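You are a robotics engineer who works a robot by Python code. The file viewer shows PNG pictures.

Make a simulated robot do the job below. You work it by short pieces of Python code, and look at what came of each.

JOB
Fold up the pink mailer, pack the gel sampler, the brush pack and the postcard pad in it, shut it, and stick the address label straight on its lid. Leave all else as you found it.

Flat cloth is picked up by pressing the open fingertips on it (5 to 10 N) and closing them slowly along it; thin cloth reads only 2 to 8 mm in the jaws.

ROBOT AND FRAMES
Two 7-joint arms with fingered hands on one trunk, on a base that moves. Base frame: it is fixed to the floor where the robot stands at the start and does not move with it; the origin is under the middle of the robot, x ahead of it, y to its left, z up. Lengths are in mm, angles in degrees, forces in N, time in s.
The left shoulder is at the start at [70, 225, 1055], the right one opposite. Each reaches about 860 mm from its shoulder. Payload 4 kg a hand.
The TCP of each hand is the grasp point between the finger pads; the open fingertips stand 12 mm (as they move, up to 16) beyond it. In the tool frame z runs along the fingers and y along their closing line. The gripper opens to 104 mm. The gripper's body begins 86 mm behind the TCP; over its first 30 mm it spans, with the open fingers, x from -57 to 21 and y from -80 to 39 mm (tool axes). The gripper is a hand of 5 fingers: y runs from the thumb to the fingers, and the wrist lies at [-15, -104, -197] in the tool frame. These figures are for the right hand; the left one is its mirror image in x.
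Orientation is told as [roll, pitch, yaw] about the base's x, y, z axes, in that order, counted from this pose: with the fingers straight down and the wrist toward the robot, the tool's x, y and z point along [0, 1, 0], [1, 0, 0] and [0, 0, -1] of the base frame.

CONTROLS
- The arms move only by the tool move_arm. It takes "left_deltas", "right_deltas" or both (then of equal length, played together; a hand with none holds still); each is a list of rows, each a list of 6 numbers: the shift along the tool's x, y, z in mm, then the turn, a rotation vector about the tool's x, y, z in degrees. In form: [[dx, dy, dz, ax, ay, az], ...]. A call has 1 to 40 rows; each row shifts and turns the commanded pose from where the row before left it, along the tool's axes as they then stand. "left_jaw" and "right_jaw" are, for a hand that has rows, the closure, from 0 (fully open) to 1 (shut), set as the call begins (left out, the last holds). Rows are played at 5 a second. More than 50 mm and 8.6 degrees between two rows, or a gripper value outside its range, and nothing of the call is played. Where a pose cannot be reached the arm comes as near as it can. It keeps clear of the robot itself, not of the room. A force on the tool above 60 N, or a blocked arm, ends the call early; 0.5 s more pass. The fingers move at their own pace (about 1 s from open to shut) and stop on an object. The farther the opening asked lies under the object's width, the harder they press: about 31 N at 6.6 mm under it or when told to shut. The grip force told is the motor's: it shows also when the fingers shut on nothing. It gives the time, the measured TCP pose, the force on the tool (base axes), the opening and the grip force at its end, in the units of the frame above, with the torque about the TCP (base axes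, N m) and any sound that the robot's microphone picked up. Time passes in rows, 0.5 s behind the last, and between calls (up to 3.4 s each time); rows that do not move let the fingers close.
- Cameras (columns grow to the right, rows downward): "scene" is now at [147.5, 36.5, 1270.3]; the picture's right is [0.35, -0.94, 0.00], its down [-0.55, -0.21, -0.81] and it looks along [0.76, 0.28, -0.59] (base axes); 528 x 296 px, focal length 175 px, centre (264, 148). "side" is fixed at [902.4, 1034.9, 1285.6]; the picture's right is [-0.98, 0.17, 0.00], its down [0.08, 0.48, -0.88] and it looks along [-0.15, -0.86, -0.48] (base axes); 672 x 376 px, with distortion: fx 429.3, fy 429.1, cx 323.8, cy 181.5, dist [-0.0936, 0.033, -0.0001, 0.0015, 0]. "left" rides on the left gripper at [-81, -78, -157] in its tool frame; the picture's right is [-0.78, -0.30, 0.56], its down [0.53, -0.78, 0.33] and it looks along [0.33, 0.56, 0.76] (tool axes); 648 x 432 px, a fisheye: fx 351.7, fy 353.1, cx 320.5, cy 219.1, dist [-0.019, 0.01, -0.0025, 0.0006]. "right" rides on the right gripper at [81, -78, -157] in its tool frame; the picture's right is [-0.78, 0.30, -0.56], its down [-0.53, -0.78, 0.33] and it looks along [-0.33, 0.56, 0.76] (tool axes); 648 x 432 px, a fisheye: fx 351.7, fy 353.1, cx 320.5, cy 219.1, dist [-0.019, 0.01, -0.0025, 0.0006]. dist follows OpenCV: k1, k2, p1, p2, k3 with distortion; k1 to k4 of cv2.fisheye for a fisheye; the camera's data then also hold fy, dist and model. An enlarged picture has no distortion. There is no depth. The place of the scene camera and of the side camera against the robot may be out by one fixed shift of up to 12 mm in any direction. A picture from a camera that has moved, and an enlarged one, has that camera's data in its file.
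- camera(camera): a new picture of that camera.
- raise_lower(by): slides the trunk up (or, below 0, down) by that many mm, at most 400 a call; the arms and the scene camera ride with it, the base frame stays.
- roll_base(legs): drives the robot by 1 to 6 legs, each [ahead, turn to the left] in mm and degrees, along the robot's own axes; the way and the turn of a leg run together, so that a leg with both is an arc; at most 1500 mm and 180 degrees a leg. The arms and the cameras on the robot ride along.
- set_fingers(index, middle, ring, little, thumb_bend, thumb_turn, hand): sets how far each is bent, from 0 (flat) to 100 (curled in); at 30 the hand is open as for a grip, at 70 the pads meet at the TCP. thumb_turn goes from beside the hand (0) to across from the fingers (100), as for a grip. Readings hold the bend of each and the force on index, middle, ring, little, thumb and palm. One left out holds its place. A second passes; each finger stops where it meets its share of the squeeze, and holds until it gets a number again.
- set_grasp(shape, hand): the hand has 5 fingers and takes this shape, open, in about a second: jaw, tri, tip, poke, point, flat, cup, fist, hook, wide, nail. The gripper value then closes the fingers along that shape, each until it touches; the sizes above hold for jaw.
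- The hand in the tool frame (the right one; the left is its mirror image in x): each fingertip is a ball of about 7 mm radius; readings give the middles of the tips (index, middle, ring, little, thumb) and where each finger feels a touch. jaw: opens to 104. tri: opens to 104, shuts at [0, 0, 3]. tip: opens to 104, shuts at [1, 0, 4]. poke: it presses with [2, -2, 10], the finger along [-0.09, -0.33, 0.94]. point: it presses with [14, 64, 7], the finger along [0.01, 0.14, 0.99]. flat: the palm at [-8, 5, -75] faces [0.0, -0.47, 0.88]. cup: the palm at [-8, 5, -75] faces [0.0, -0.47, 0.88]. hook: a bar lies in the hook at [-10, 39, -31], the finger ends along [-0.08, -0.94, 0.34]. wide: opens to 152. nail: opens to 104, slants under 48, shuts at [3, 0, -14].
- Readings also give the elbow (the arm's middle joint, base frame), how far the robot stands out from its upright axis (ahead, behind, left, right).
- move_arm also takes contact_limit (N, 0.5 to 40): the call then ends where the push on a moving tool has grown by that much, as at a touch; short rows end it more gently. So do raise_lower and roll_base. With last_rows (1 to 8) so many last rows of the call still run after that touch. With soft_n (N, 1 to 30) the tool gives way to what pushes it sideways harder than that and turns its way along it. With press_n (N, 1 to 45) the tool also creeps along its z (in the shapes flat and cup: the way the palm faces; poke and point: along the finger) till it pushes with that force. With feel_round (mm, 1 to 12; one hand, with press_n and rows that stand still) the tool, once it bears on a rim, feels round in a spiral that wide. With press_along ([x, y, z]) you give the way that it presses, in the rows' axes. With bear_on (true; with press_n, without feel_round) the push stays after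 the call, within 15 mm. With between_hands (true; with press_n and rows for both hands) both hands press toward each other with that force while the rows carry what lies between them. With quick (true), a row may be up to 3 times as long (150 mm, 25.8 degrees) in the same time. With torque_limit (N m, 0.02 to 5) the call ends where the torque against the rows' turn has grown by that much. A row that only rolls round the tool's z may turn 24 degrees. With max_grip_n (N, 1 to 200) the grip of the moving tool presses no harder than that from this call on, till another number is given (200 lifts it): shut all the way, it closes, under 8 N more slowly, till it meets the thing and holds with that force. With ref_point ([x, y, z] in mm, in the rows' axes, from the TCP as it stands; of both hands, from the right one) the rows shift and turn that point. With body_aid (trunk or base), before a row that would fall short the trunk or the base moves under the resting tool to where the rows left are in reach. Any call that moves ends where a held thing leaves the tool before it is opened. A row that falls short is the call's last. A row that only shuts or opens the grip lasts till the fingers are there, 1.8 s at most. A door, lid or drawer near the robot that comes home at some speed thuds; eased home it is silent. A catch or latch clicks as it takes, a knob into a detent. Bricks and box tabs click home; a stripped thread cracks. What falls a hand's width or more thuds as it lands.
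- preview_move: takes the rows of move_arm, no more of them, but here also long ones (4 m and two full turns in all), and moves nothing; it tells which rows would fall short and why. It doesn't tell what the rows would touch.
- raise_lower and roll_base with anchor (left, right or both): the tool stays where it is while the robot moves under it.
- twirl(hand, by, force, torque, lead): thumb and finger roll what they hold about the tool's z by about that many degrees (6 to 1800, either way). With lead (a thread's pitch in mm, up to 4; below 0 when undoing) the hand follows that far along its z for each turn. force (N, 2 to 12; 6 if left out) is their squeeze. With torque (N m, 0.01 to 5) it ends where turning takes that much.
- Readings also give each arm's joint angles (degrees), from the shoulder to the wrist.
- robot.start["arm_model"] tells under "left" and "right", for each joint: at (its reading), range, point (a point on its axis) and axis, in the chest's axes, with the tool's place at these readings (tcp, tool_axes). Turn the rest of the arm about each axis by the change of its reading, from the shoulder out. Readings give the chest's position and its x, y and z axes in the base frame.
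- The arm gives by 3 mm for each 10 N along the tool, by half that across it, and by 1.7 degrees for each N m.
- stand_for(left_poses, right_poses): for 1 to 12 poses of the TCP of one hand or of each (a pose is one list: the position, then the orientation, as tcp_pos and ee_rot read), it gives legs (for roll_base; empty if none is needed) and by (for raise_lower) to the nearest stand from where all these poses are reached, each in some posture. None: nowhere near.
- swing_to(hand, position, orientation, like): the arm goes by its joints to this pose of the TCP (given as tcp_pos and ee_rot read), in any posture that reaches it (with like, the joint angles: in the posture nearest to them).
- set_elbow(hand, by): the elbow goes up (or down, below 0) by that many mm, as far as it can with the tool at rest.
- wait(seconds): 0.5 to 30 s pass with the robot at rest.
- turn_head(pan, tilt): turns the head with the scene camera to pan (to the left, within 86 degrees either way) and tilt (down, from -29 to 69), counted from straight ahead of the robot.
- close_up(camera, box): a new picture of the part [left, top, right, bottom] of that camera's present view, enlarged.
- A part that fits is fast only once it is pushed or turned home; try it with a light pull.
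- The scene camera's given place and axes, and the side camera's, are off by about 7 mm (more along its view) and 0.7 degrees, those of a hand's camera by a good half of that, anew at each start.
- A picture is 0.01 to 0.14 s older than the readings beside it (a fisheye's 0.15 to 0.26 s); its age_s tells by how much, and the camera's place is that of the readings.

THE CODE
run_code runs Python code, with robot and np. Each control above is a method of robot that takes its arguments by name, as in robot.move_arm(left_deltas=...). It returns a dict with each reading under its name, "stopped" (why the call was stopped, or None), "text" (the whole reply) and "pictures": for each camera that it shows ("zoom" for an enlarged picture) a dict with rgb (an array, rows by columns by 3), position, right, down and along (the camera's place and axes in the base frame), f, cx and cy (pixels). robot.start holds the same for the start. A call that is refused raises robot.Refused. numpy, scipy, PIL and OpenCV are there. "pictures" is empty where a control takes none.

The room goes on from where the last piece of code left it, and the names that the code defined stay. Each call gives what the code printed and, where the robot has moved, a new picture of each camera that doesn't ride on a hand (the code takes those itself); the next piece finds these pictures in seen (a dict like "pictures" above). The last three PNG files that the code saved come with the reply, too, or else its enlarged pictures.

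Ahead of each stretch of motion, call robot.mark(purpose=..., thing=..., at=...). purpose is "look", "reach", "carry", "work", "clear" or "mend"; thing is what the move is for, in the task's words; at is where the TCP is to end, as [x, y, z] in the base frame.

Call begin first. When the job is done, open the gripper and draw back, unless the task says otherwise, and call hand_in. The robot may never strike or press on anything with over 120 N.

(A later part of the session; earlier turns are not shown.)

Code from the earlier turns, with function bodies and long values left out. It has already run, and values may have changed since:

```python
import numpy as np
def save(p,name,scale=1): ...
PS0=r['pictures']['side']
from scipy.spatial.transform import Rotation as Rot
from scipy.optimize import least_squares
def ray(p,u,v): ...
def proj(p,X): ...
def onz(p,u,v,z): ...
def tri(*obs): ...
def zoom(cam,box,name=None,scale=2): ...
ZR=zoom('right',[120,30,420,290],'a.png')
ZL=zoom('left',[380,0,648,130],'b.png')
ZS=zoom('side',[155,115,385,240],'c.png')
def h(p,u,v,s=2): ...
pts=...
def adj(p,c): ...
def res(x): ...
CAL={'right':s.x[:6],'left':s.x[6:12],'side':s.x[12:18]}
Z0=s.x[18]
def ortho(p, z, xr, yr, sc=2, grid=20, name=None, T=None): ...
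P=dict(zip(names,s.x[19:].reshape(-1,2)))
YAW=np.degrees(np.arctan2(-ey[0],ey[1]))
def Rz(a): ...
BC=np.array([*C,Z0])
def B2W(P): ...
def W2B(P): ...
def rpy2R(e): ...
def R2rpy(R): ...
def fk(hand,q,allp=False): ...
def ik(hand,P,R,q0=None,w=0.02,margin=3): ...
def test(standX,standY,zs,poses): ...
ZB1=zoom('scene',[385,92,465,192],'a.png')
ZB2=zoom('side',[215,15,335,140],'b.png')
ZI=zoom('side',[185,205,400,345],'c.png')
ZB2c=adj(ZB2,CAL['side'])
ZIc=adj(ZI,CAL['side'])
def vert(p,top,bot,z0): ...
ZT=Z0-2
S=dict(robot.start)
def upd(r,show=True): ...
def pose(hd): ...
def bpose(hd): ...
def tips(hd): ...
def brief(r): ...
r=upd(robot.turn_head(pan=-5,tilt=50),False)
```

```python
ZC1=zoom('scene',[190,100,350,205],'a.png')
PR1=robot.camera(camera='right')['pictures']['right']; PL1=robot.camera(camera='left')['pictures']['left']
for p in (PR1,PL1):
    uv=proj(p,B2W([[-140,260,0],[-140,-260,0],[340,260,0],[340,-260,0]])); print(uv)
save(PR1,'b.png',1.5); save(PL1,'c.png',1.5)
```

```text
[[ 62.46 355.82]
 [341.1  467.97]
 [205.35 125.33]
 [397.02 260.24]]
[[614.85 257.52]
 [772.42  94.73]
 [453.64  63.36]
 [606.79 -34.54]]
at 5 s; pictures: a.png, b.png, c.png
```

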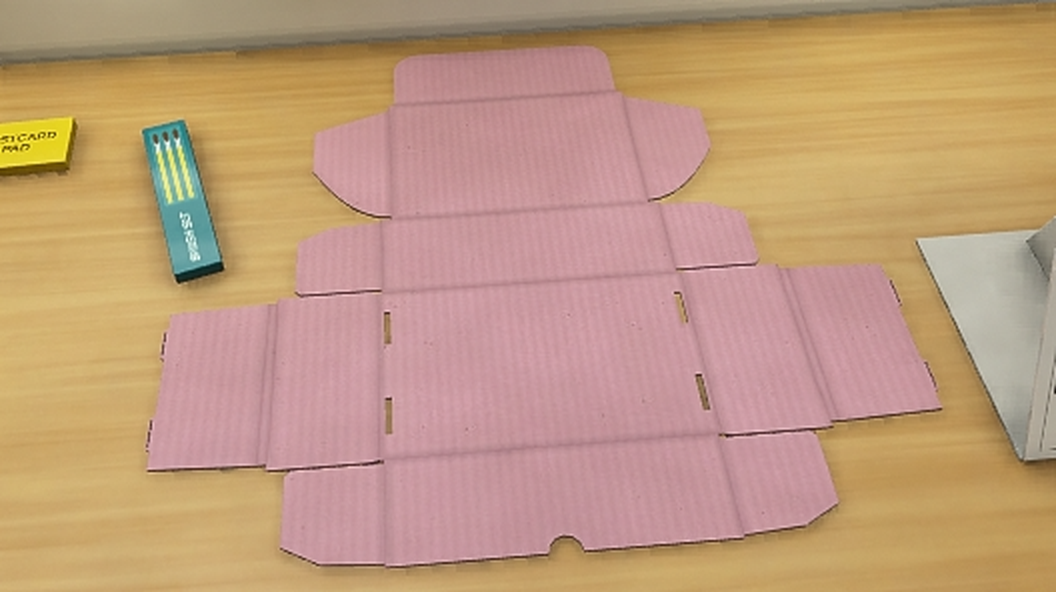

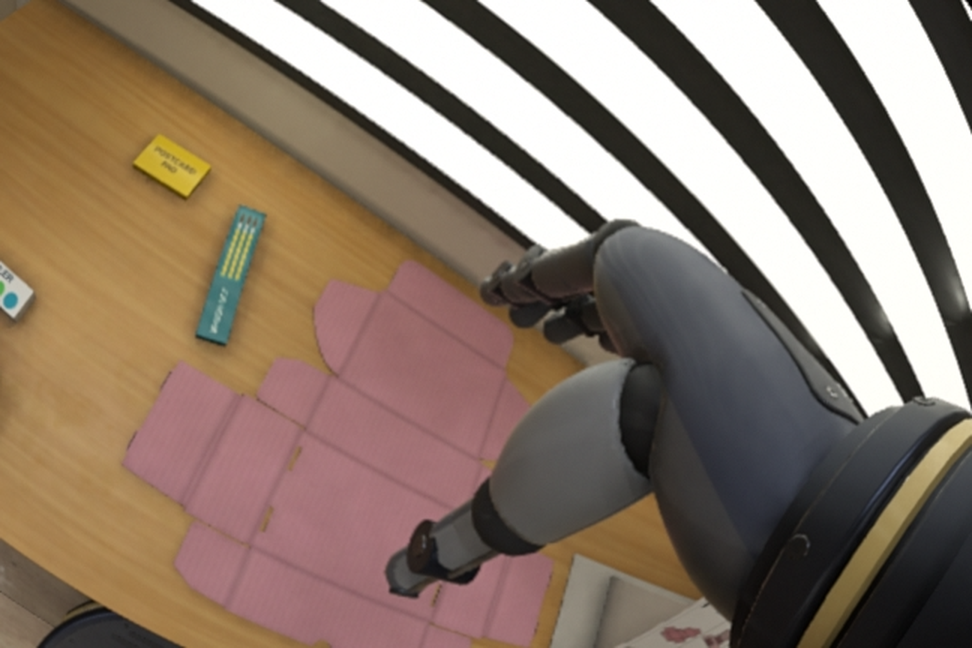

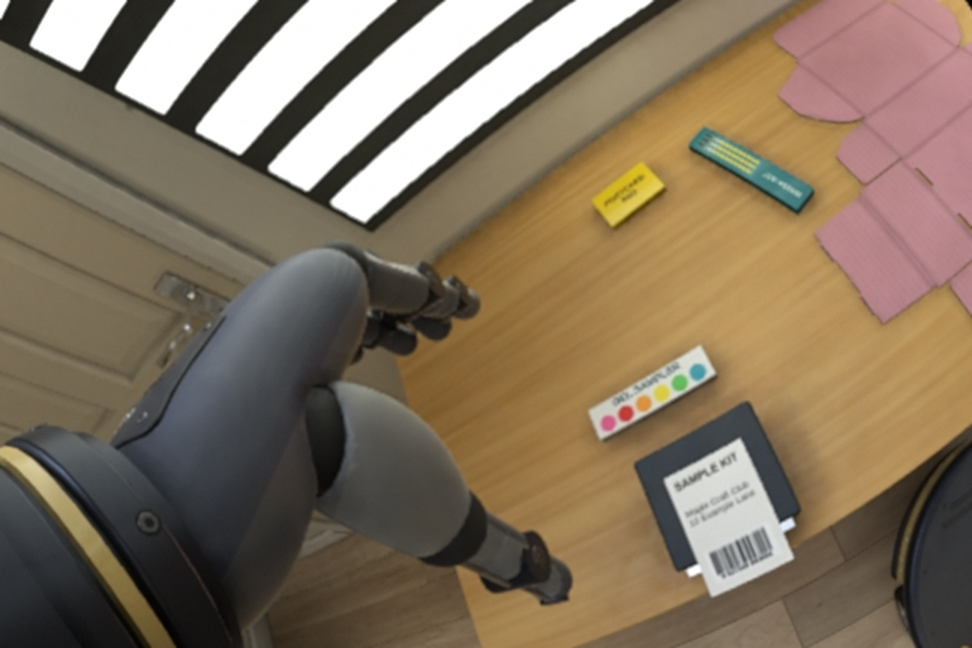

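```python
ZR1=zoom('right',[70,160,380,432],'a.png')
ZL1=zoom('left',[470,20,648,225],'b.png')
ZD1=zoom('left',[380,225,545,405],'c.png',1.5)
```

```text
at 5 s; pictures: a.png, b.png, c.png
```

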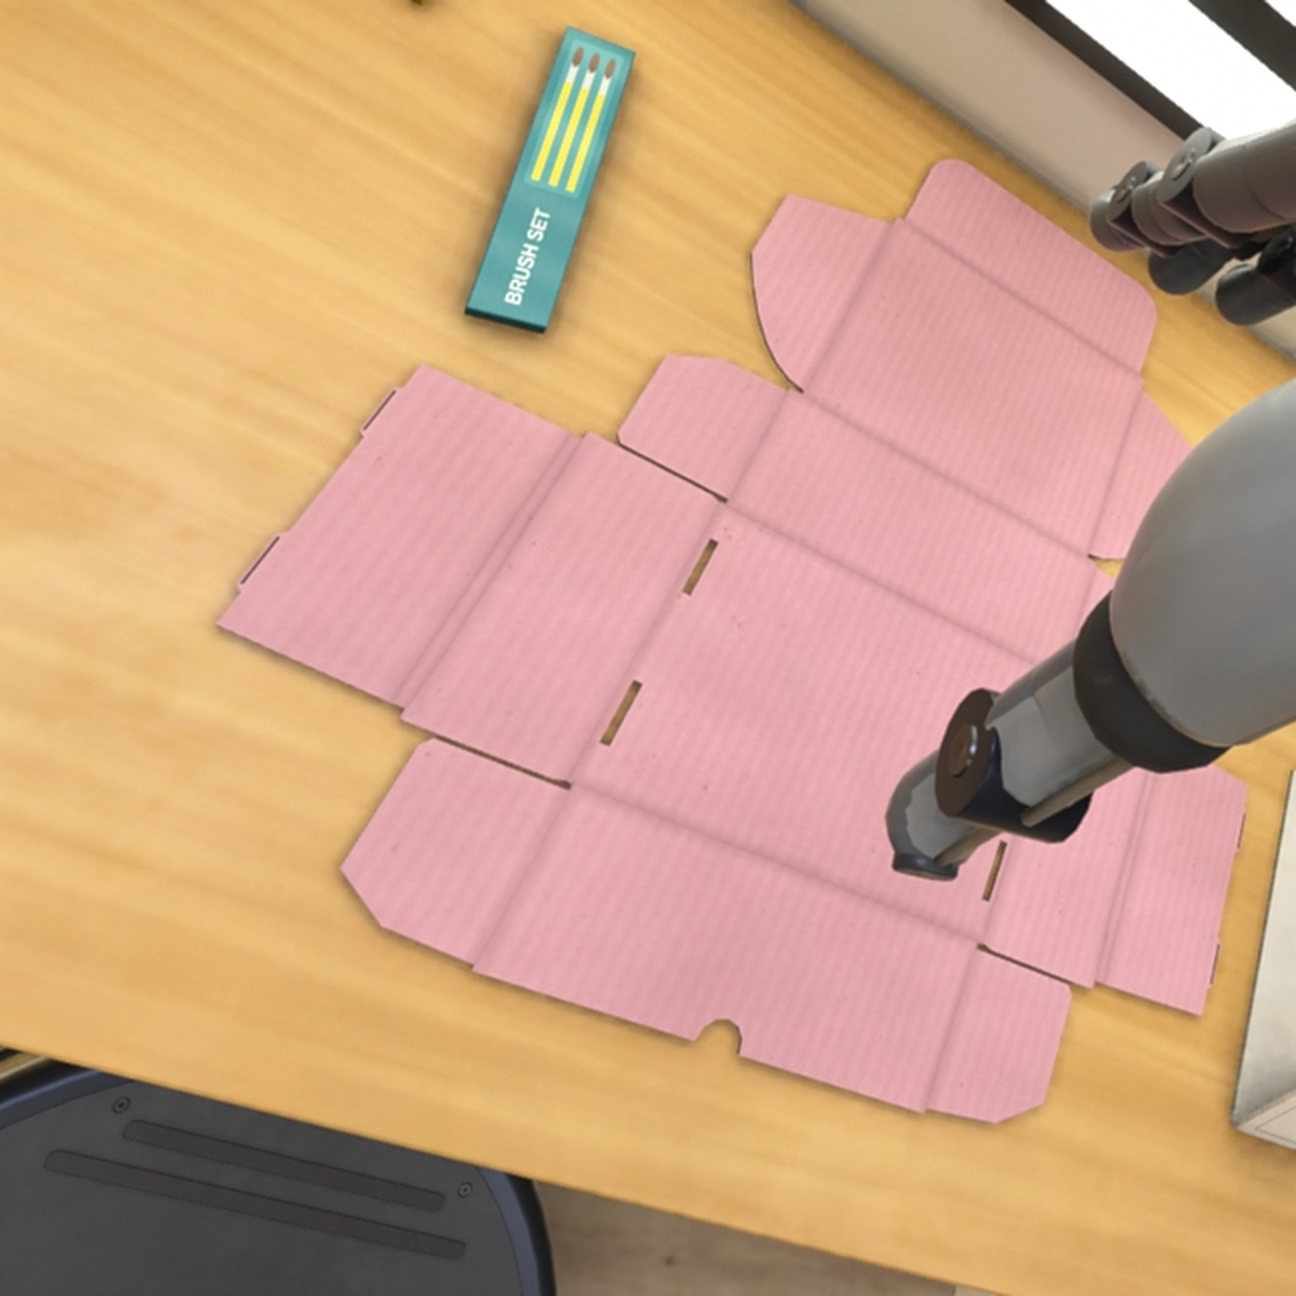

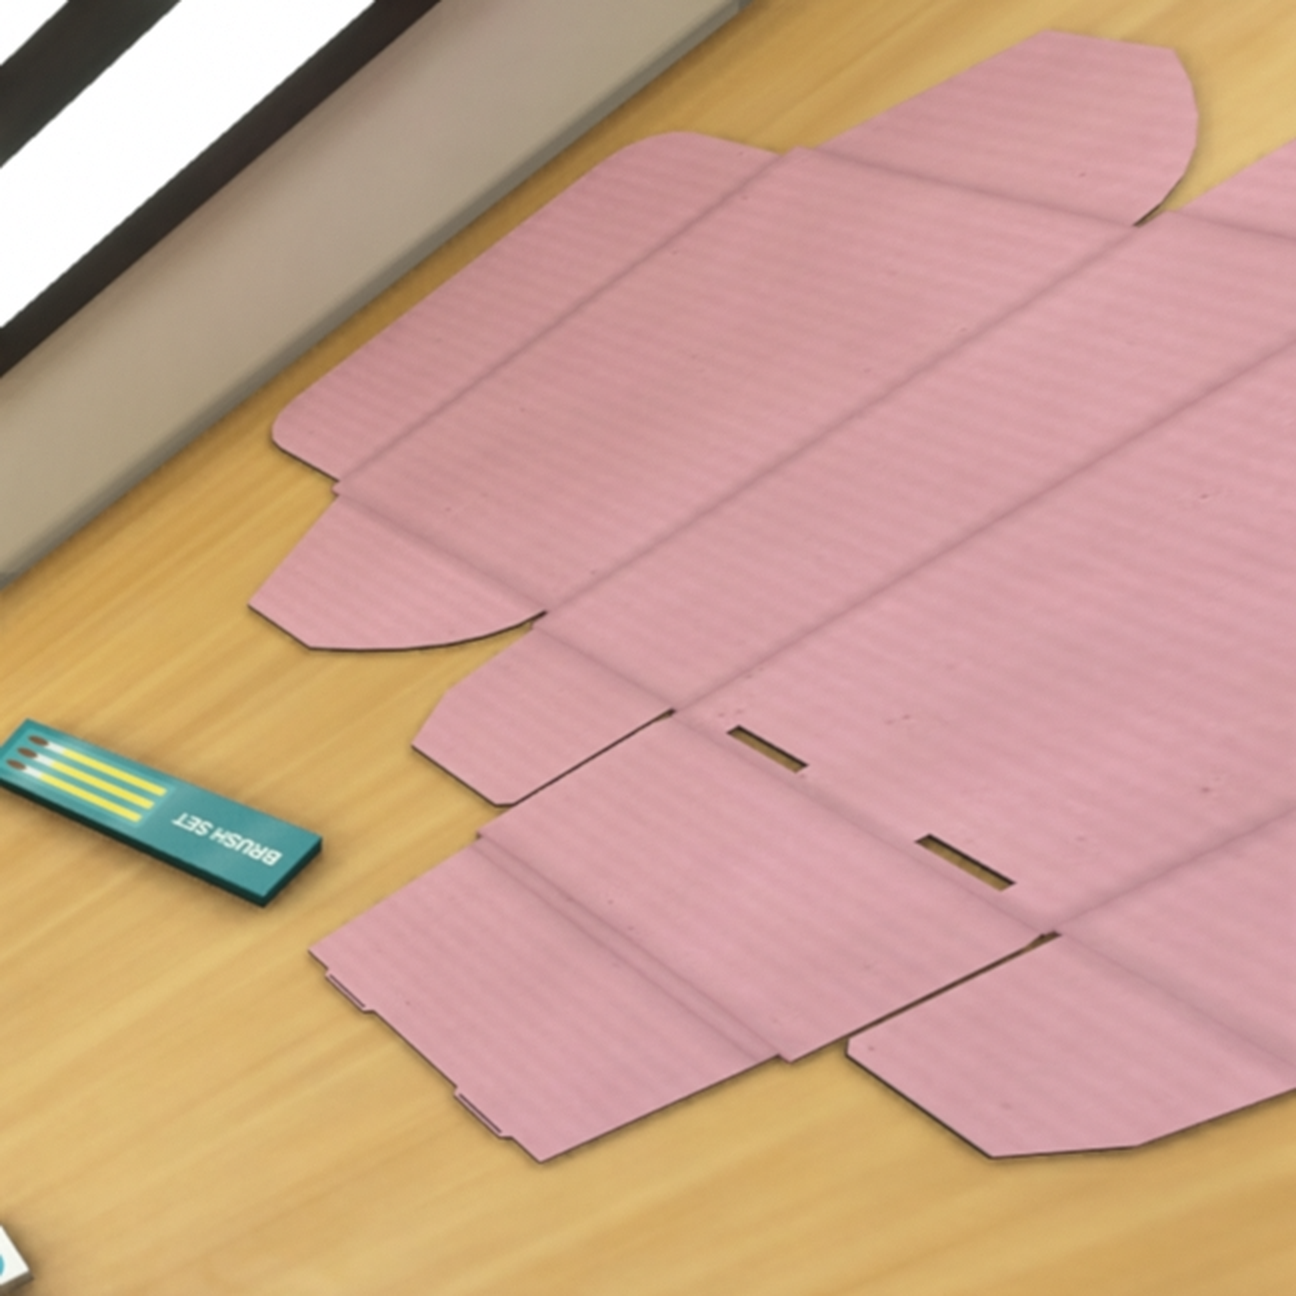

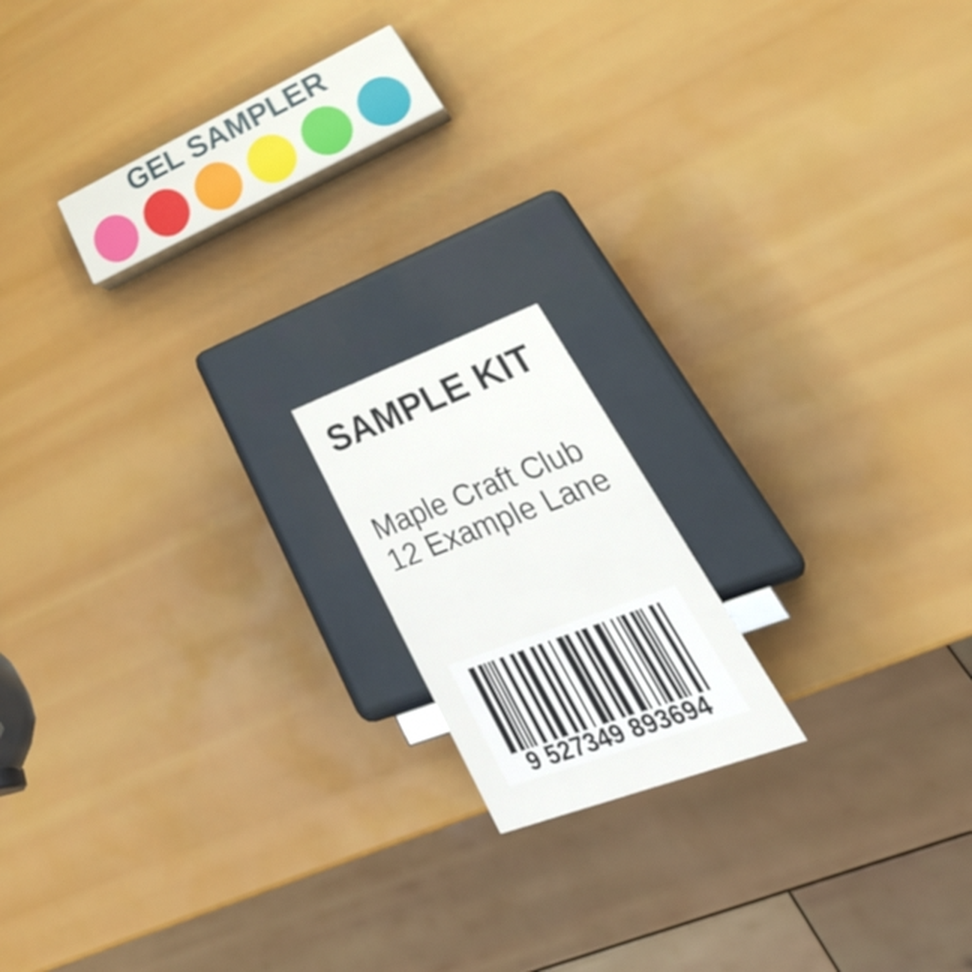

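```python
pts['FL']+=[h(ZR1,570,786),h(ZL1,1058,935),h(ZC1,384,462)]
pts['BL']+=[h(ZR1,727,499),h(ZL1,675,711),h(ZC1,382,290)]
pts['FR']+=[h(ZR1,978,946),h(ZC1,719,435)]
pts['BR']+=[h(ZC1,676,269)]
pts['wingLF']+=[h(ZR1,218,624),h(ZL1,541,1160),h(ZC1,147,469)]
pts['wingLB']+=[h(ZR1,421,364),h(ZL1,308,950),h(ZC1,171,314)]
pts['lidBL']+=[h(ZR1,803,390),h(ZL1,546,612),h(ZC1,392,216)]
pts['lidBR']+=[h(ZR1,1088,556),h(ZL1,1134,225),h(ZC1,648,200)]
pts['earFL']+=[h(ZR1,341,868),h(ZL1,991,1157),h(ZC1,280,547)]
pts['wingRF']+=[h(ZR1,1202,1015),h(ZC1,941,408),h(ZB1,319,486)]
pts['flapL']=[h(ZR,637,251),h(ZL,42,942),h(ZS,323,605),h(ZR1,786,195),h(ZL1,248,604),h(ZC1,315,131)]
pts['flapR']=[h(ZS,279,245),h(ZL1,1046,31),h(ZC1,700,107)]
pts['earFR']=[h(ZL,921,603),h(ZC1,838,501),h(ZB1,195,532)]
cid={id(ZR):0,id(ZR1):0,id(ZL):1,id(ZL1):1,id(ZS):2,id(ZC1):3,id(ZB1):3}
names=list(pts)
def res(x,zfix=None):
    cs=x[:24].reshape(4,6); z0=x[24]; P=x[25:].reshape(-1,2); out=[]
    for i,k in enumerate(names):
        for p,u,v in pts[k]:
            out+=list((proj(adj(p,cs[cid[id(p)]]),[*P[i],z0])[0]-[u,v])/0.8)
    sig=np.array([[2.5]*3+[.25]*3]*2+[[7]*3+[.45]*3]*2)
    return np.r_[out,(cs/sig).ravel(),0 if zfix is None else (z0-zfix)*5]
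x0=np.r_[np.zeros(24),770,np.concatenate([tri(*pts[k])[0][:2] for k in names])]
s=least_squares(res,x0,loss='soft_l1'); print(s.cost,s.x[:24].reshape(4,6),s.x[24]); 
cov=np.linalg.inv(s.jac.T@s.jac); print('sd z',cov[24,24]**.5, cov[25,25]**.5)
def setframe(s):
    global P,YAW,BC,Z0,CAL
    P=dict(zip(names,s.x[25:].reshape(-1,2))); Z0=s.x[24]
    CAL=dict(zip(['right','left','side','scene'],s.x[:24].reshape(4,6)))
    C=(P['FL']+P['BL']+P['FR']+P['BR'])/4; ey=P['wingLF']-P['wingRF']+P['flapL']-P['flapR']
    YAW=np.degrees(np.arctan2(-ey[0],ey[1])); BC=np.array([*C,Z0])
    print(BC,YAW)
    for k in names: print(k,W2B([*P[k],Z0])[:2])
setframe(s)
```

```text
28.559911933448927 [[ 2.12 -0.19  4.38 -0.11  0.05 -0.06]
 [ 0.05 -1.54  0.78  0.09 -0.37  0.11]
 [ 8.8  -3.59  5.87 -0.34 -0.97 -0.09]
 [-0.96  9.07  4.25 -1.09 -0.63 -0.2 ]] 763.284737526989
sd z 2.278376970964223 2.0163505341932875
[802.08  21.31 763.28] 7.784921357606869
FL [-70.6  110.73]
BL [ 70.71 110.13]
FR [ -70.5  -110.29]
BR [  70.39 -110.58]
wingLF [-62.43 262.34]
wingLB [ 62.45 262.66]
lidBL [143.98 102.32]
lidBR [ 143.27 -102.8 ]
earFL [-123.1   174.04]
wingRF [ -62.58 -262.19]
flapL [245.89 164.5 ]
flapR [ 246.04 -166.57]
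earFR [-122.79 -173.49]
at 5 s; pictures: none, as the robot has not moved
```

```python
from scipy.interpolate import PchipInterpolator, CubicSpline
from scipy.spatial.transform import Slerp
def asR(e):
    e=np.array(e,float); return e if e.shape==(3,3) else rpy2R(e)
def chestT():
    return np.array(S['chest position'],float), np.array(S['chest axes'],float).T
def ikb(hd,p,e,q0=None,dz=0,**k):
    c,A=chestT(); c=c+[0,0,dz]
    return ik(hd,A.T@(B2W(p)-c),A.T@Rz(YAW)@asR(e),S[hd+'_joint angles'] if q0 is None else q0,**k)
def armpts(hd,q):
    c,A=chestT(); p,r,ps=fk(hd,q,True); return W2B(ps[[1,3,5]]@A.T+c)
def curve(start,wps,v,w,ease=True,n=None,smooth=True):
    Ps=[start[0]]+[np.array(p,float) for p,_ in wps]; Rs=[start[1]]
    for _,e in wps: Rs.append(Rs[-1] if e is None else asR(e))
    T=[0]
    for i in range(1,len(Ps)):
        T.append(T[-1]+max(np.linalg.norm(Ps[i]-Ps[i-1])/v,np.degrees(Rot.from_matrix(Rs[i-1].T@Rs[i]).magnitude())/w,1e-3))
    T=np.array(T); Ps=np.array(Ps)
    f=PchipInterpolator(T,Ps) if (smooth and len(T)>2) else (lambda t:np.stack([np.interp(t,T,Ps[:,k]) for k in range(3)],-1))
    return T,f,Slerp(T,Rot.from_matrix(Rs))
def mkrows(start,cv,n,ease):
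    T,f,sl=cv; u=np.arange(1,n+1)/n
    if ease and n>=4: u=0.6*u+0.4*(3*u**2-2*u**3)
    t=np.clip(u*T[-1],0,T[-1]); p,R=start; rows=[]
    for pn,Rn in zip(f(t),sl(t).as_matrix()):
        rows.append([*(R.T@(pn-p)),*np.degrees(Rot.from_matrix(R.T@Rn).as_rotvec())]); p,R=pn,Rn
    return np.array(rows)
CMD={}
def plan(L=None,R=None,v=36,w=6.8,ease=True,n=None,smooth=True,frm=None,pad=0):
    cv={};st={}
    for hd,wp in(('left',L),('right',R)):
        if wp is not None:
            st[hd]=(frm or {}).get(hd) or bpose(hd); cv[hd]=curve(st[hd],wp,v,w,smooth=smooth)
    N=n or max(1,int(np.ceil(max(c[0][-1] for c in cv.values())-1e-6)))
    while True:
        rows={hd:mkrows(st[hd],cv[hd],N,ease) for hd in cv}
        if all(np.linalg.norm(r[:,:3],axis=1).max()<49.5 and np.linalg.norm(r[:,3:],axis=1).max()<8.5 for r in rows.values()): break
        N+=1
    return {hd+'_deltas':np.round(r,3).tolist()+[[0.]*6]*pad for hd,r in rows.items()}
def prev(**k):
    d=plan(**k); r=robot.preview_move(**d); print(len(list(d.values())[0]),'rows:',r['text']); return r
def go(L=None,R=None,v=36,w=6.8,ease=True,n=None,smooth=True,frm=None,pad=0,show=True,**kw):
    d=plan(L,R,v,w,ease,n,smooth,frm,pad)
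    r=robot.move_arm(**d,**kw); upd(r,show)
    extra=[l for l in r['text'].split('\n') if not l.startswith(('left_','right_','time','trunk','robot x','stands','chest','head'))]
    if extra: print('  >>',extra)
    return r
def mark(purpose,thing,p): robot.mark(purpose=purpose,thing=thing,at=[round(float(a),1) for a in B2W(p)])
for q0 in ([20,30,0,100,60,-70,40],[0,45,0,110,50,-60,50],[20,60,10,110,70,-80,50]):
    o=ikb('right',[-128,-50,90],[0,0,0],q0); print(o,armpts('right',o[0]))
o=ikb('left',[0,60,60],[0,0,-75]); print(o,armpts('left',o[0]))
r=prev(L=[([-40,200,200],[0,0,-45]),([0,60,40],[0,0,-75])])
```

```text
(array([  17.68,   26.1 ,  -42.19,  139.93,    5.31, -107.99,   49.48]), np.float64(0.009873420785475557), np.float64(0.004897591995752535)) [[-448.8  -158.74  390.84]
 [-343.62 -292.56  107.33]
 [-232.43  -65.03  287.19]]
(array([  18.01,   26.43,  -42.54,  139.93,    5.59, -107.94,   49.98]), np.float64(0.010601811209873515), np.float64(0.005052215506371081)) [[-448.8  -158.74  390.84]
 [-342.29 -294.23  108.62]
 [-232.44  -65.03  287.19]]
(array([  23.08,   30.86,  -47.8 ,  139.93,    9.55, -107.07,   56.85]), np.float64(0.011364671938817796), np.float64(0.005754754741444731)) [[-448.8  -158.74  390.84]
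 [-323.28 -316.11  128.48]
 [-232.43  -65.03  287.2 ]]
(array([ 39.27,  14.46, -40.45,  92.67,  55.44, -80.55, -28.43]), np.float64(0.009293635961366543), np.float64(0.002058218557611872)) [[-446.15  291.27  390.86]
 [-229.6   359.83  150.6 ]
 [ -12.5   164.8   257.18]]
17 rows: every row is in reach
left fingertips at the last pose, as now bent (base frame): [[812.0, 26.0, 800.0], [828.0, 32.0, 799.0], [844.0, 38.0, 803.0], [856.0, 46.0, 822.0], [771.0, 136.0, 801.0]]
at 5 s; pictures: scene, side
```

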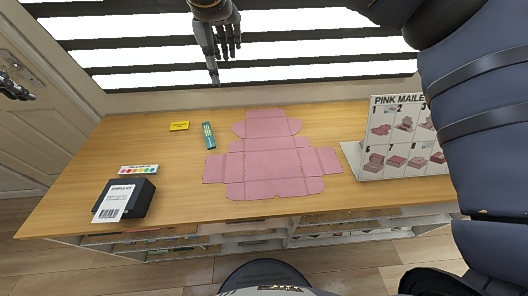

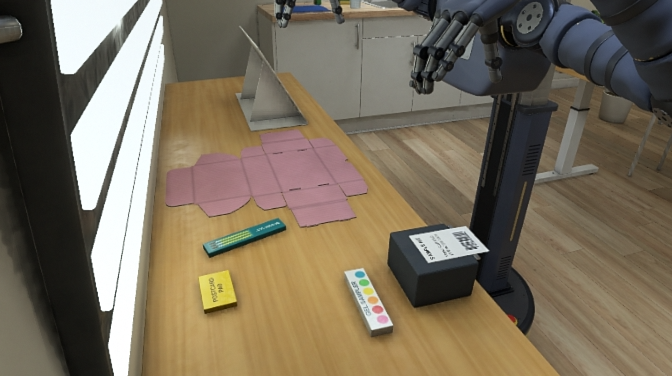

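```python
def fkb(hd,q):
    c,A=chestT(); p,r=fk(hd,q); return W2B(A@p+c), Rz(-YAW)@A@r
q0=np.array(S['right_joint angles'])
for tgt,e in (([-120,-50,110],[0,0,0]),([-110,-60,110],[0,-10,15])):
    q1=ikb('right',tgt,e,[25,35,-40,130,20,-100,50])[0]; print(q1)
    for u in np.linspace(0,1,9):
        q=q0+(q1-q0)*u; print(round(u,2),fkb('right',q)[0].round(0),armpts('right',q)[1:].round(0).tolist())
for dz in (0,60,120):
    print(dz)
    for hd,p,e in [('right',[-128,-50,0],[0,0,0]),('right',[-128,-50,90],[0,0,0]),('right',[170,-135,0],[0,0,53]),('left',[200,140,0],[0,0,-90]),('left',[170,135,0],[0,0,-53])]:
        o=ikb(hd,p,e,[25,35,-40,110,20,-80,20],dz=dz); print('  ',hd,p,o[0].round(0),round(o[1],1))
```

```text
[  26.08   29.08  -45.6   140.02   12.39 -110.53   55.56]
0.0 [-12. 122. 394.] [[-144.0, -192.0, 515.0], [-116.0, 108.0, 591.0]]
0.12 [-92. 227. 368.] [[-129.0, -207.0, 458.0], [-110.0, 90.0, 545.0]]
0.25 [-159.  277.  430.] [[-124.0, -222.0, 398.0], [-110.0, 71.0, 501.0]]
0.38 [-153.  263.  516.] [[-131.0, -237.0, 340.0], [-117.0, 50.0, 459.0]]
0.5 [-78. 204. 548.] [[-150.0, -251.0, 285.0], [-128.0, 27.0, 421.0]]
0.62 [  7. 131. 489.] [[-178.0, -266.0, 234.0], [-145.0, 4.0, 385.0]]
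0.75 [ 40.  64. 360.] [[-215.0, -280.0, 191.0], [-167.0, -20.0, 354.0]]
0.88 [ -7.   6. 216.] [[-258.0, -294.0, 157.0], [-194.0, -43.0, 328.0]]
1.0 [-120.  -50.  110.] [[-307.0, -308.0, 132.0], [-224.0, -65.0, 307.0]]
[ 20.03  39.67 -41.28 141.    15.89 -87.01  44.37]
0.0 [-12. 122. 394.] [[-144.0, -192.0, 515.0], [-116.0, 108.0, 591.0]]
0.12 [-86. 210. 362.] [[-129.0, -215.0, 453.0], [-104.0, 81.0, 544.0]]
0.25 [-148.  253.  410.] [[-128.0, -237.0, 390.0], [-99.0, 53.0, 497.0]]
0.38 [-145.  241.  484.] [[-140.0, -259.0, 329.0], [-102.0, 24.0, 451.0]]
0.5 [-80. 188. 516.] [[-165.0, -280.0, 274.0], [-113.0, -5.0, 408.0]]
0.62 [ -2. 117. 470.] [[-200.0, -301.0, 226.0], [-132.0, -34.0, 368.0]]
0.75 [ 36.  50. 356.] [[-244.0, -322.0, 188.0], [-158.0, -61.0, 333.0]]
0.88 [  1.  -7. 218.] [[-294.0, -341.0, 163.0], [-189.0, -86.0, 305.0]]
1.0 [-102.  -58.  106.] [[-346.0, -360.0, 149.0], [-225.0, -108.0, 285.0]]
0
   right [-128, -50, 0] [  4.  27. -42. 130.  -4. -89.  48.] 0.0
   right [-128, -50, 90] [  15.   24.  -40.  140.    3. -108.   46.] 0.0
   right [170, -135, 0] [ 51.  16. -24.  47.  57. -68. -53.] 0.0
   left [200, 140, 0] [ 71.  -2. -41.   7.  78. -68. -94.] 23.2
   left [170, 135, 0] [ 51.   7. -32.  48.  51. -63. -39.] 0.0
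60
   right [-128, -50, 0] [ -0.  27. -42. 122.  -8. -78.  50.] 0.0
   right [-128, -50, 90] [  7.  26. -41. 134.  -2. -95.  47.] 0.0
   right [170, -135, 0] [ 51.  12. -21.  33.  57. -61. -64.] 0.0
   left [200, 140, 0] [ 65.  -2. -43.   7.  80. -61. -98.] 33.7
   left [170, 135, 0] [ 51.   3. -29.  35.  51. -55. -49.] 0.0
120
   right [-128, -50, 0] [ -3.  25. -43. 112. -12. -67.  52.] 0.0
   right [-128, -50, 90] [  2.  27. -42. 126.  -6. -83.  49.] 0.0
   right [170, -135, 0] [ 58.   7. -26.   8.  70. -49. -81.] 6.2
   left [200, 140, 0] [  60.   -2.  -39.    7.   76.  -54. -102.] 48.2
   left [170, 135, 0] [ 58.  -3. -34.   8.  68. -42. -68.] 5.0
at 5 s; pictures: none, as the robot has not moved
```

```python
def wrpy(e): return R2rpy(Rz(YAW)@asR(e)).round(2).tolist()
mark('reach','pink mailer front wall',[-120,-50,70])
r=upd(robot.set_grasp(shape='nail',hand='right'),False); print(S['right_fingertips'],S['right_bend'],S['right_width'])
q1=ikb('right',[-120,-50,70],[0,0,0],[20,35,-45,130,10,-95,55])[0]; print(q1)
r=upd(robot.swing_to(hand='right',position=B2W([-120,-50,70]).round(1).tolist(),orientation=wrpy([0,0,0]),like=q1.round(1).tolist()))
print(W2B(S['right_elbow']))
```

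```text
[[0.6, 57.8, 1.6], [-9.4, -2.4, -41.8], [-25.4, -7.0, -50.4], [-36.7, -8.5, -54.8], [0.2, -59.4, 2.3]] [31.0, 90.0, 92.0, 92.0, 33.0, 97.0] 97.8
[  20.87   31.38  -47.95  136.95    7.7  -102.48   56.21]
t 11.6 stopped: None {}
  L [-99.7 513.4 371.1] [ 0.   0.  -0.5] F [-0.  -0.9 -0.4] w 103.5 ff [0.0, 0.1, 0.0, 0.1, 0.0, 0.0] q [ 20  80  23 114  84 -99  20]
  R [-120.   -50.1   69.5] [ 0.2  0.1 -0.1] F [-0.   0.5  0.7] w 97.7 ff [0.1, 0.1, 0.0, 0.0, 0.1, 0.0] q [  19   30  -46  137    7 -102   54]
[-343.02 -312.12  117.62]
at 12 s; pictures: scene, side
```

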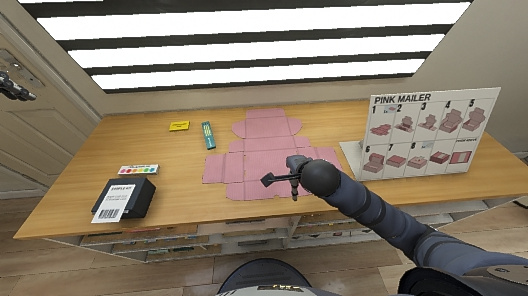

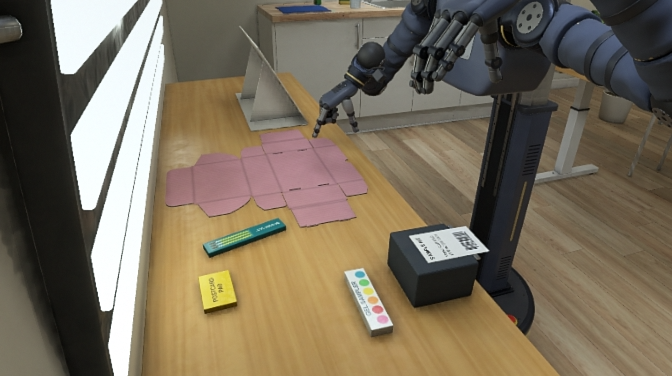

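```python
z=zoom('scene',[425,100,495,140],'a.png')
z=zoom('scene',[415,135,485,175],'b.png')
mark('reach','pink mailer base',[0,60,25])
r=go(L=[([-40,230,190],[0,0,-45]),([0,60,25],[0,0,-75])],R=[([-125,-50,25],[0,0,0])],left_jaw=0.97,right_jaw=0.62)
print(S['right_fingertips'],S['right_bend'],S['right_width']); print(S['left_fingertips'],S['left_bend'])
uv=proj(adj(PS0,CAL['side']),B2W([-125,-50,55]))[0]
z=zoom('side',[uv[0]-40,uv[1]-23,uv[0]+40,uv[1]+23],'c.png')
```

```text
t 18.4 stopped: None {}
  L [ 0.2 60.9 24.8] [ -0.1   0.2 -74.9] F [-0.5  0.3  0.5] w 3.8 ff [0.1, 0.0, 0.0, 0.0, 0.0, 0.1] q [ 44  20 -53  90  62 -69 -26]
  R [-124.1  -50.2   26.7] [-0.2 -0.2  0. ] F [ 0.1 -1.1  0.5] w 40.2 ff [0.0, 0.1, 0.0, 0.0, 0.0, 0.0] q [ 14  33 -49 133   2 -94  56]
  >> ["left joints allow a turn about the tool's z of: [140.0, -120.0]", "right joints allow a turn about the tool's z of: [50.0, -260.0]"]
[[2.1, 26.5, -13.9], [-9.5, -3.2, -46.7], [-25.5, -6.2, -54.7], [-37.4, -8.6, -61.1], [1.6, -27.0, -15.2]] [65.0, 93.0, 95.0, 96.0, 44.0, 100.0] 40.2
[[-5.7, 7.0, 3.3], [11.1, 7.9, 3.5], [26.5, 9.4, 0.6], [41.8, 11.0, -11.4], [1.0, -9.0, 2.8]] [70.0, 70.0, 69.0, 69.0, 68.0, 100.0]
at 18 s; pictures: scene, side, a.png, b.png, c.png
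```

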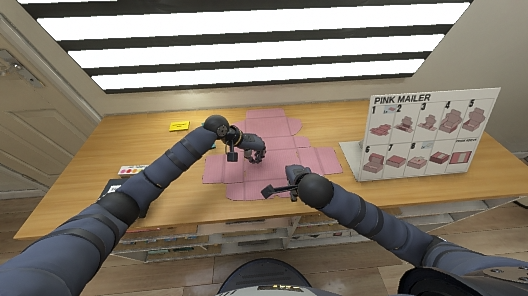

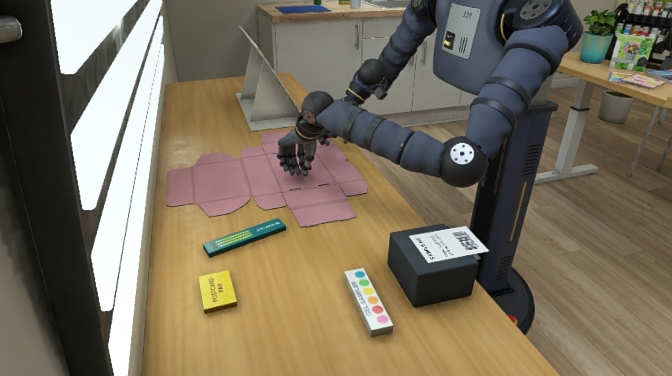

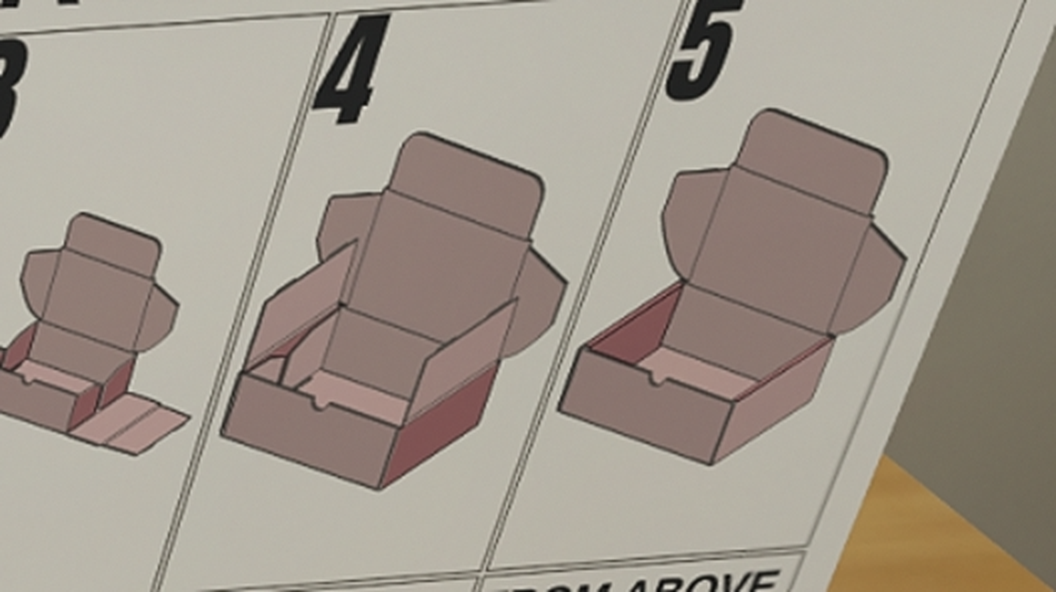

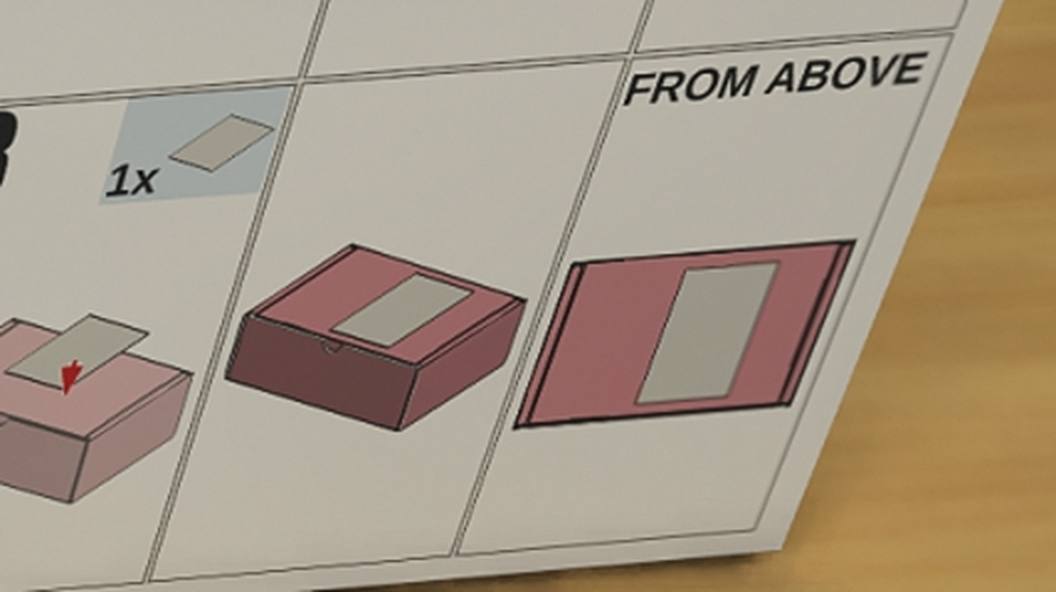

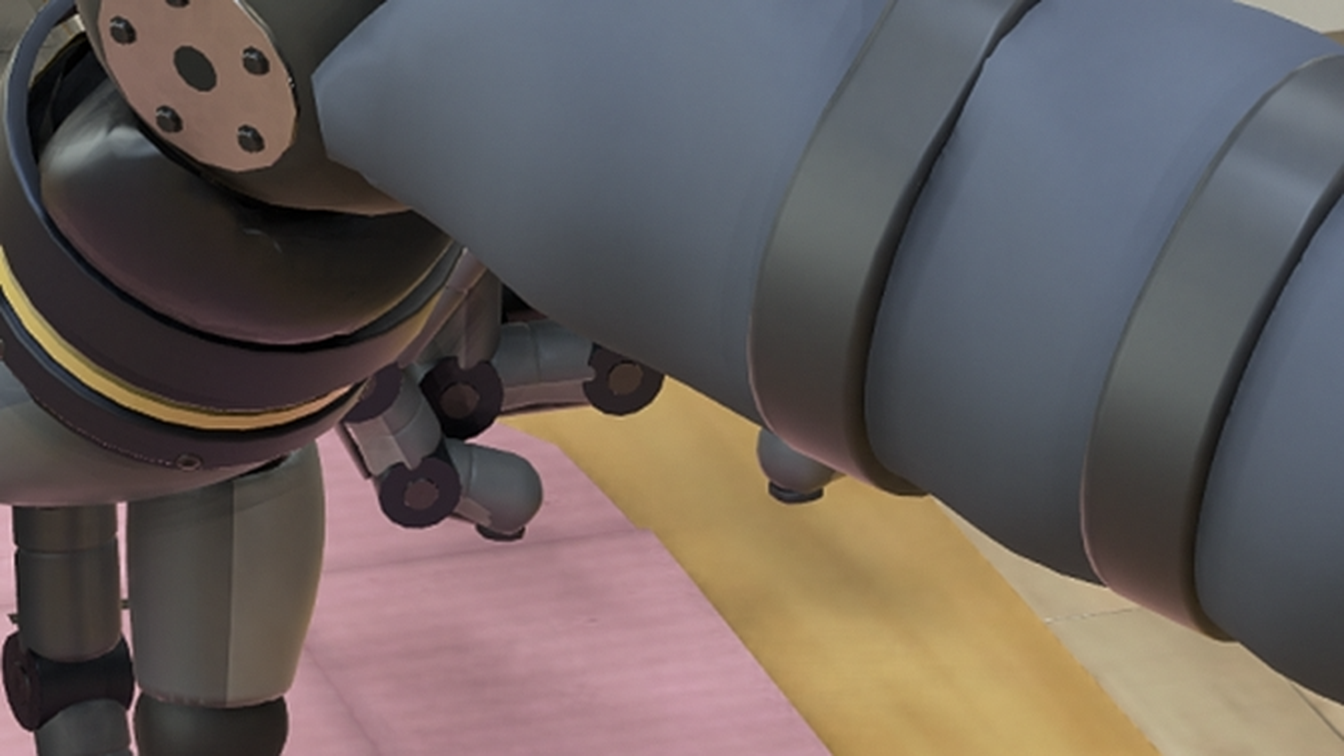

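```python
mark('work','pink mailer base',[0,60,10])
r=go(L=[([0,60,14],[0,0,-75])],n=2,pad=6,press_n=10,bear_on=True)
print(tips('left')); print(r['text'])
zoom('right',[270,180,420,330],'a.png',1.5)
p=robot.camera(camera='left')['pictures']['left']; save(p,'b.png',1.5)
p=robot.camera(camera='right')['pictures']['right']; save(p,'c.png',1.5)
```

```text
t 20.1 stopped: None {}
  L [ 0.5 59.8 11.1] [  0.2  -0.2 -74.7] F [-1.   4.   9.3] w 4.6 ff [0.7, 0.1, 0.1, 0.0, 8.5, 0.0] q [ 43  20 -54  88  61 -67 -27]
  R [-126.1  -49.    26. ] [-0.2 -0.3  0. ] F [ 0.6 -0.8  0.5] w 40.2 ff [0.0, 0.0, 0.1, 0.0, 0.0, 0.1] q [ 14  33 -49 133   2 -94  56]
  >> ["left joints allow a turn about the tool's z of: [140.0, -120.0]"]
[[-2.6  50.4   7.92]
 [13.33 55.08  7.68]
 [28.57 57.7  10.64]
 [43.69 60.23 22.7 ]
 [-1.2  69.14  7.88]]
time: 20.1
left_tcp_pos: [794.5, 80.6, 774.4]
left_ee_rot: [0.2, -0.2, -66.9]
left_contact_force: [-1.5, 3.8, 9.3]
left_mean force: [-1.28, 2.52, 11.81]
left_still pressing with: 10
left_wrist_torque: [0.13, 0.07, 0.02]
left_width: 4.6
left_grasp_force: 0.0
left_shape: jaw
left_bend: [69.0, 69.0, 69.0, 69.0, 68.0, 100.0]
left_finger forces: [0.7, 0.1, 0.1, 0.0, 8.5, 0.0]
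left_fingertips: [[-5.5, 8.2, 3.2], [11.1, 7.9, 3.5], [26.5, 9.4, 0.6], [41.8, 11.0, -11.4], [0.8, -9.5, 3.2]]
left_touch: [[-9.9, 8.7, 11.7], -, -, -, [-4.2, -14.4, 12.0]]
left_joint angles: [42.6, 20.1, -53.5, 88.2, 61.1, -66.8, -27.4]
left_elbow: [524.1, 376.3, 929.8]
right_tcp_pos: [683.8, -44.3, 789.3]
right_ee_rot: [-0.2, -0.3, 7.8]
right_contact_force: [0.7, -0.7, 0.5]
right_mean force: [0.15, -0.26, -0.02]
right_wrist_torque: [0.02, 0.02, -0.04]
right_width: 40.2
right_grasp_force: 0.1
right_shape: nail
right_bend: [65.0, 93.0, 95.0, 96.0, 44.0, 100.0]
right_finger forces: [0.0, 0.0, 0.1, 0.0, 0.0, 0.1]
right_fingertips: [[2.1, 26.5, -13.9], [-9.5, -3.2, -46.7], [-25.5, -6.2, -54.7], [-37.4, -8.6, -61.1], [1.6, -27.0, -15.2]]
right_joint angles: [14.3, 32.6, -49.4, 133.3, 1.6, -94.1, 56.4]
right_elbow: [484.3, -350.0, 878.7]
left joints allow a turn about the tool's z of: [140.0, -120.0]
trunk travel left (down, up): [-648.0, 292.0]
robot x, y, heading: [282.6, 17.8, 7.4]
stands out: [584.0, 270.0, 402.0, 467.0]
chest position: [280.0, 18.2, 1154.7]
chest axes: [[0.9916, 0.1296, 0.001], [-0.1296, 0.9916, -0.0003], [-0.001, 0.0002, 1.0]]
head pan, tilt: [-5.0, 49.9]
at 20 s; pictures: scene, side, a.png, b.png, c.png
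```

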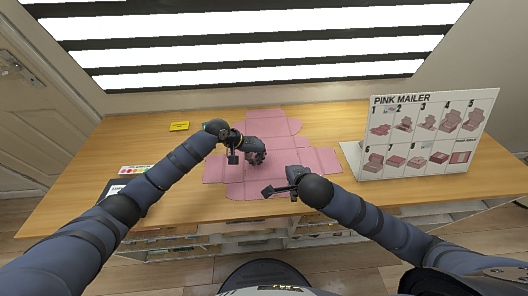

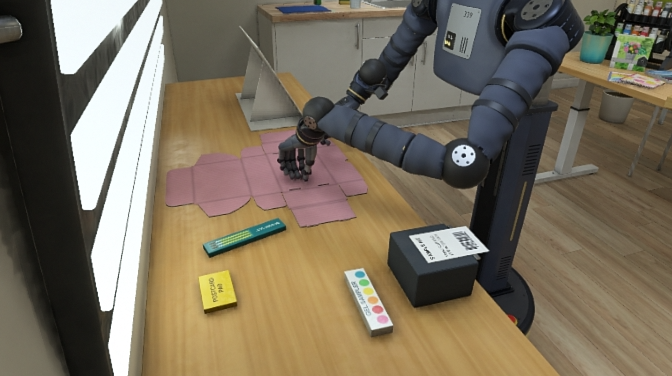

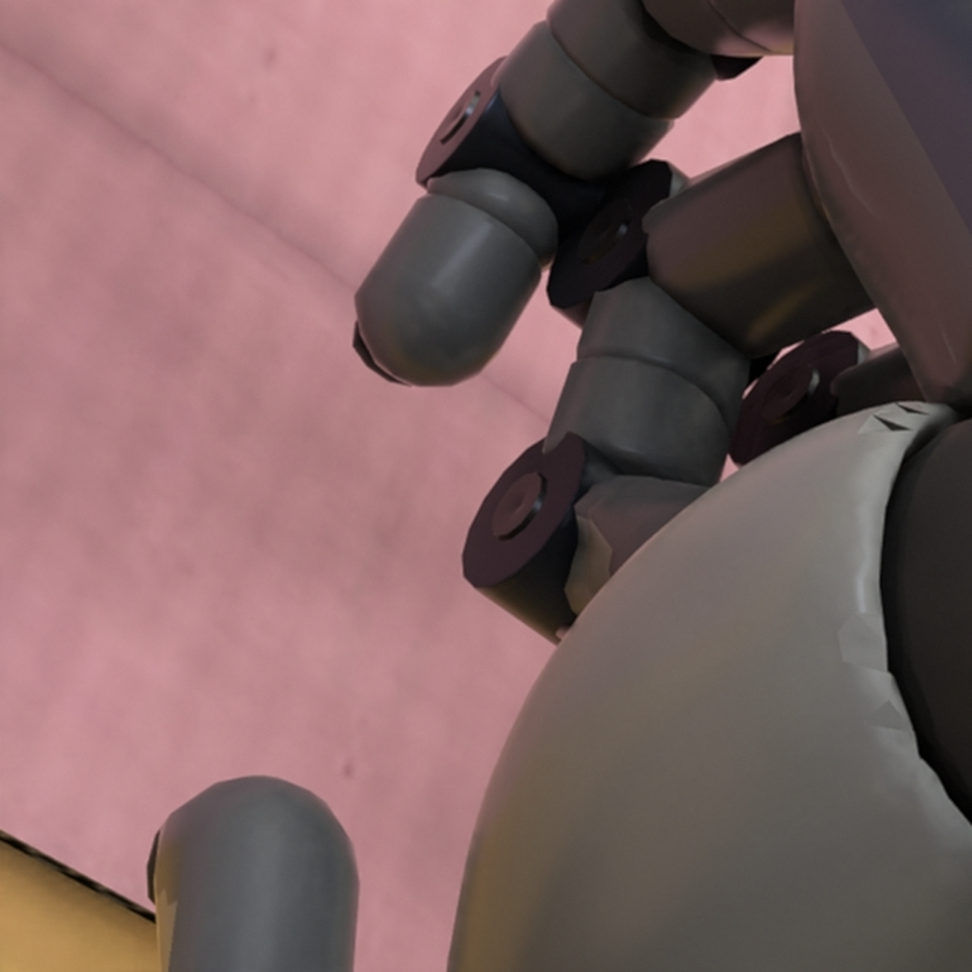

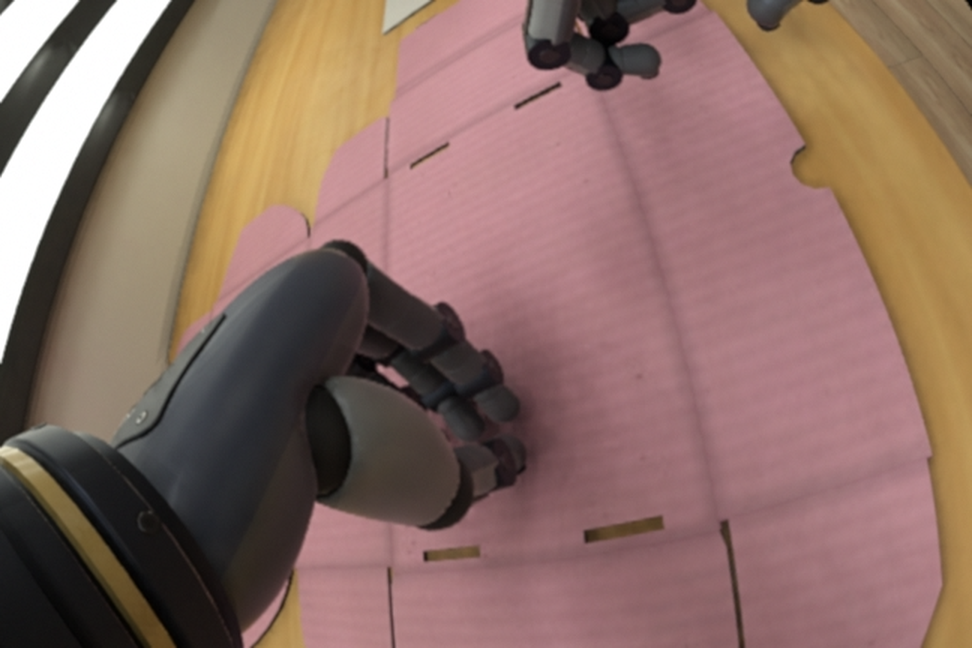

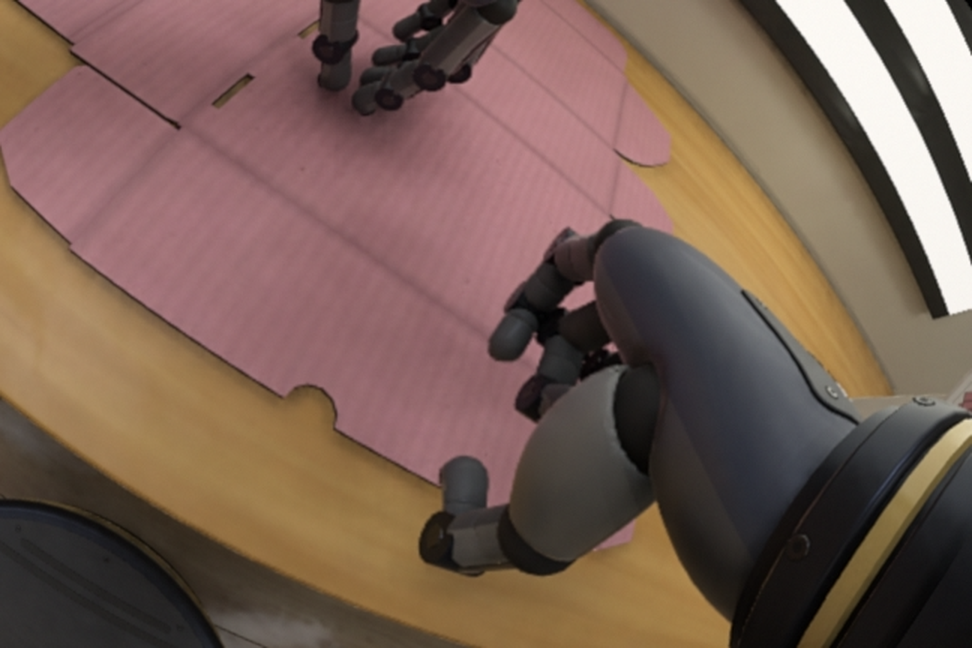

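```python
ZN=zoom('left',[400,0,580,60],'a.png',2)
print(tips('right'))
ZNc=adj(ZN,CAL['left']); print(proj(ZNc,B2W(tips('right')))*2)
```

```text
[[ -99.65  -46.83   40.05]
 [-129.52  -58.32   72.73]
 [-132.56  -74.29   80.77]
 [-134.99  -86.17   87.2 ]
 [-153.16  -47.34   41.07]]
[[174.92 832.14]
 [364.5  281.57]
 [329.45  83.96]
 [304.12 -71.38]
 [718.59 489.52]]
at 20 s; pictures: a.png
```

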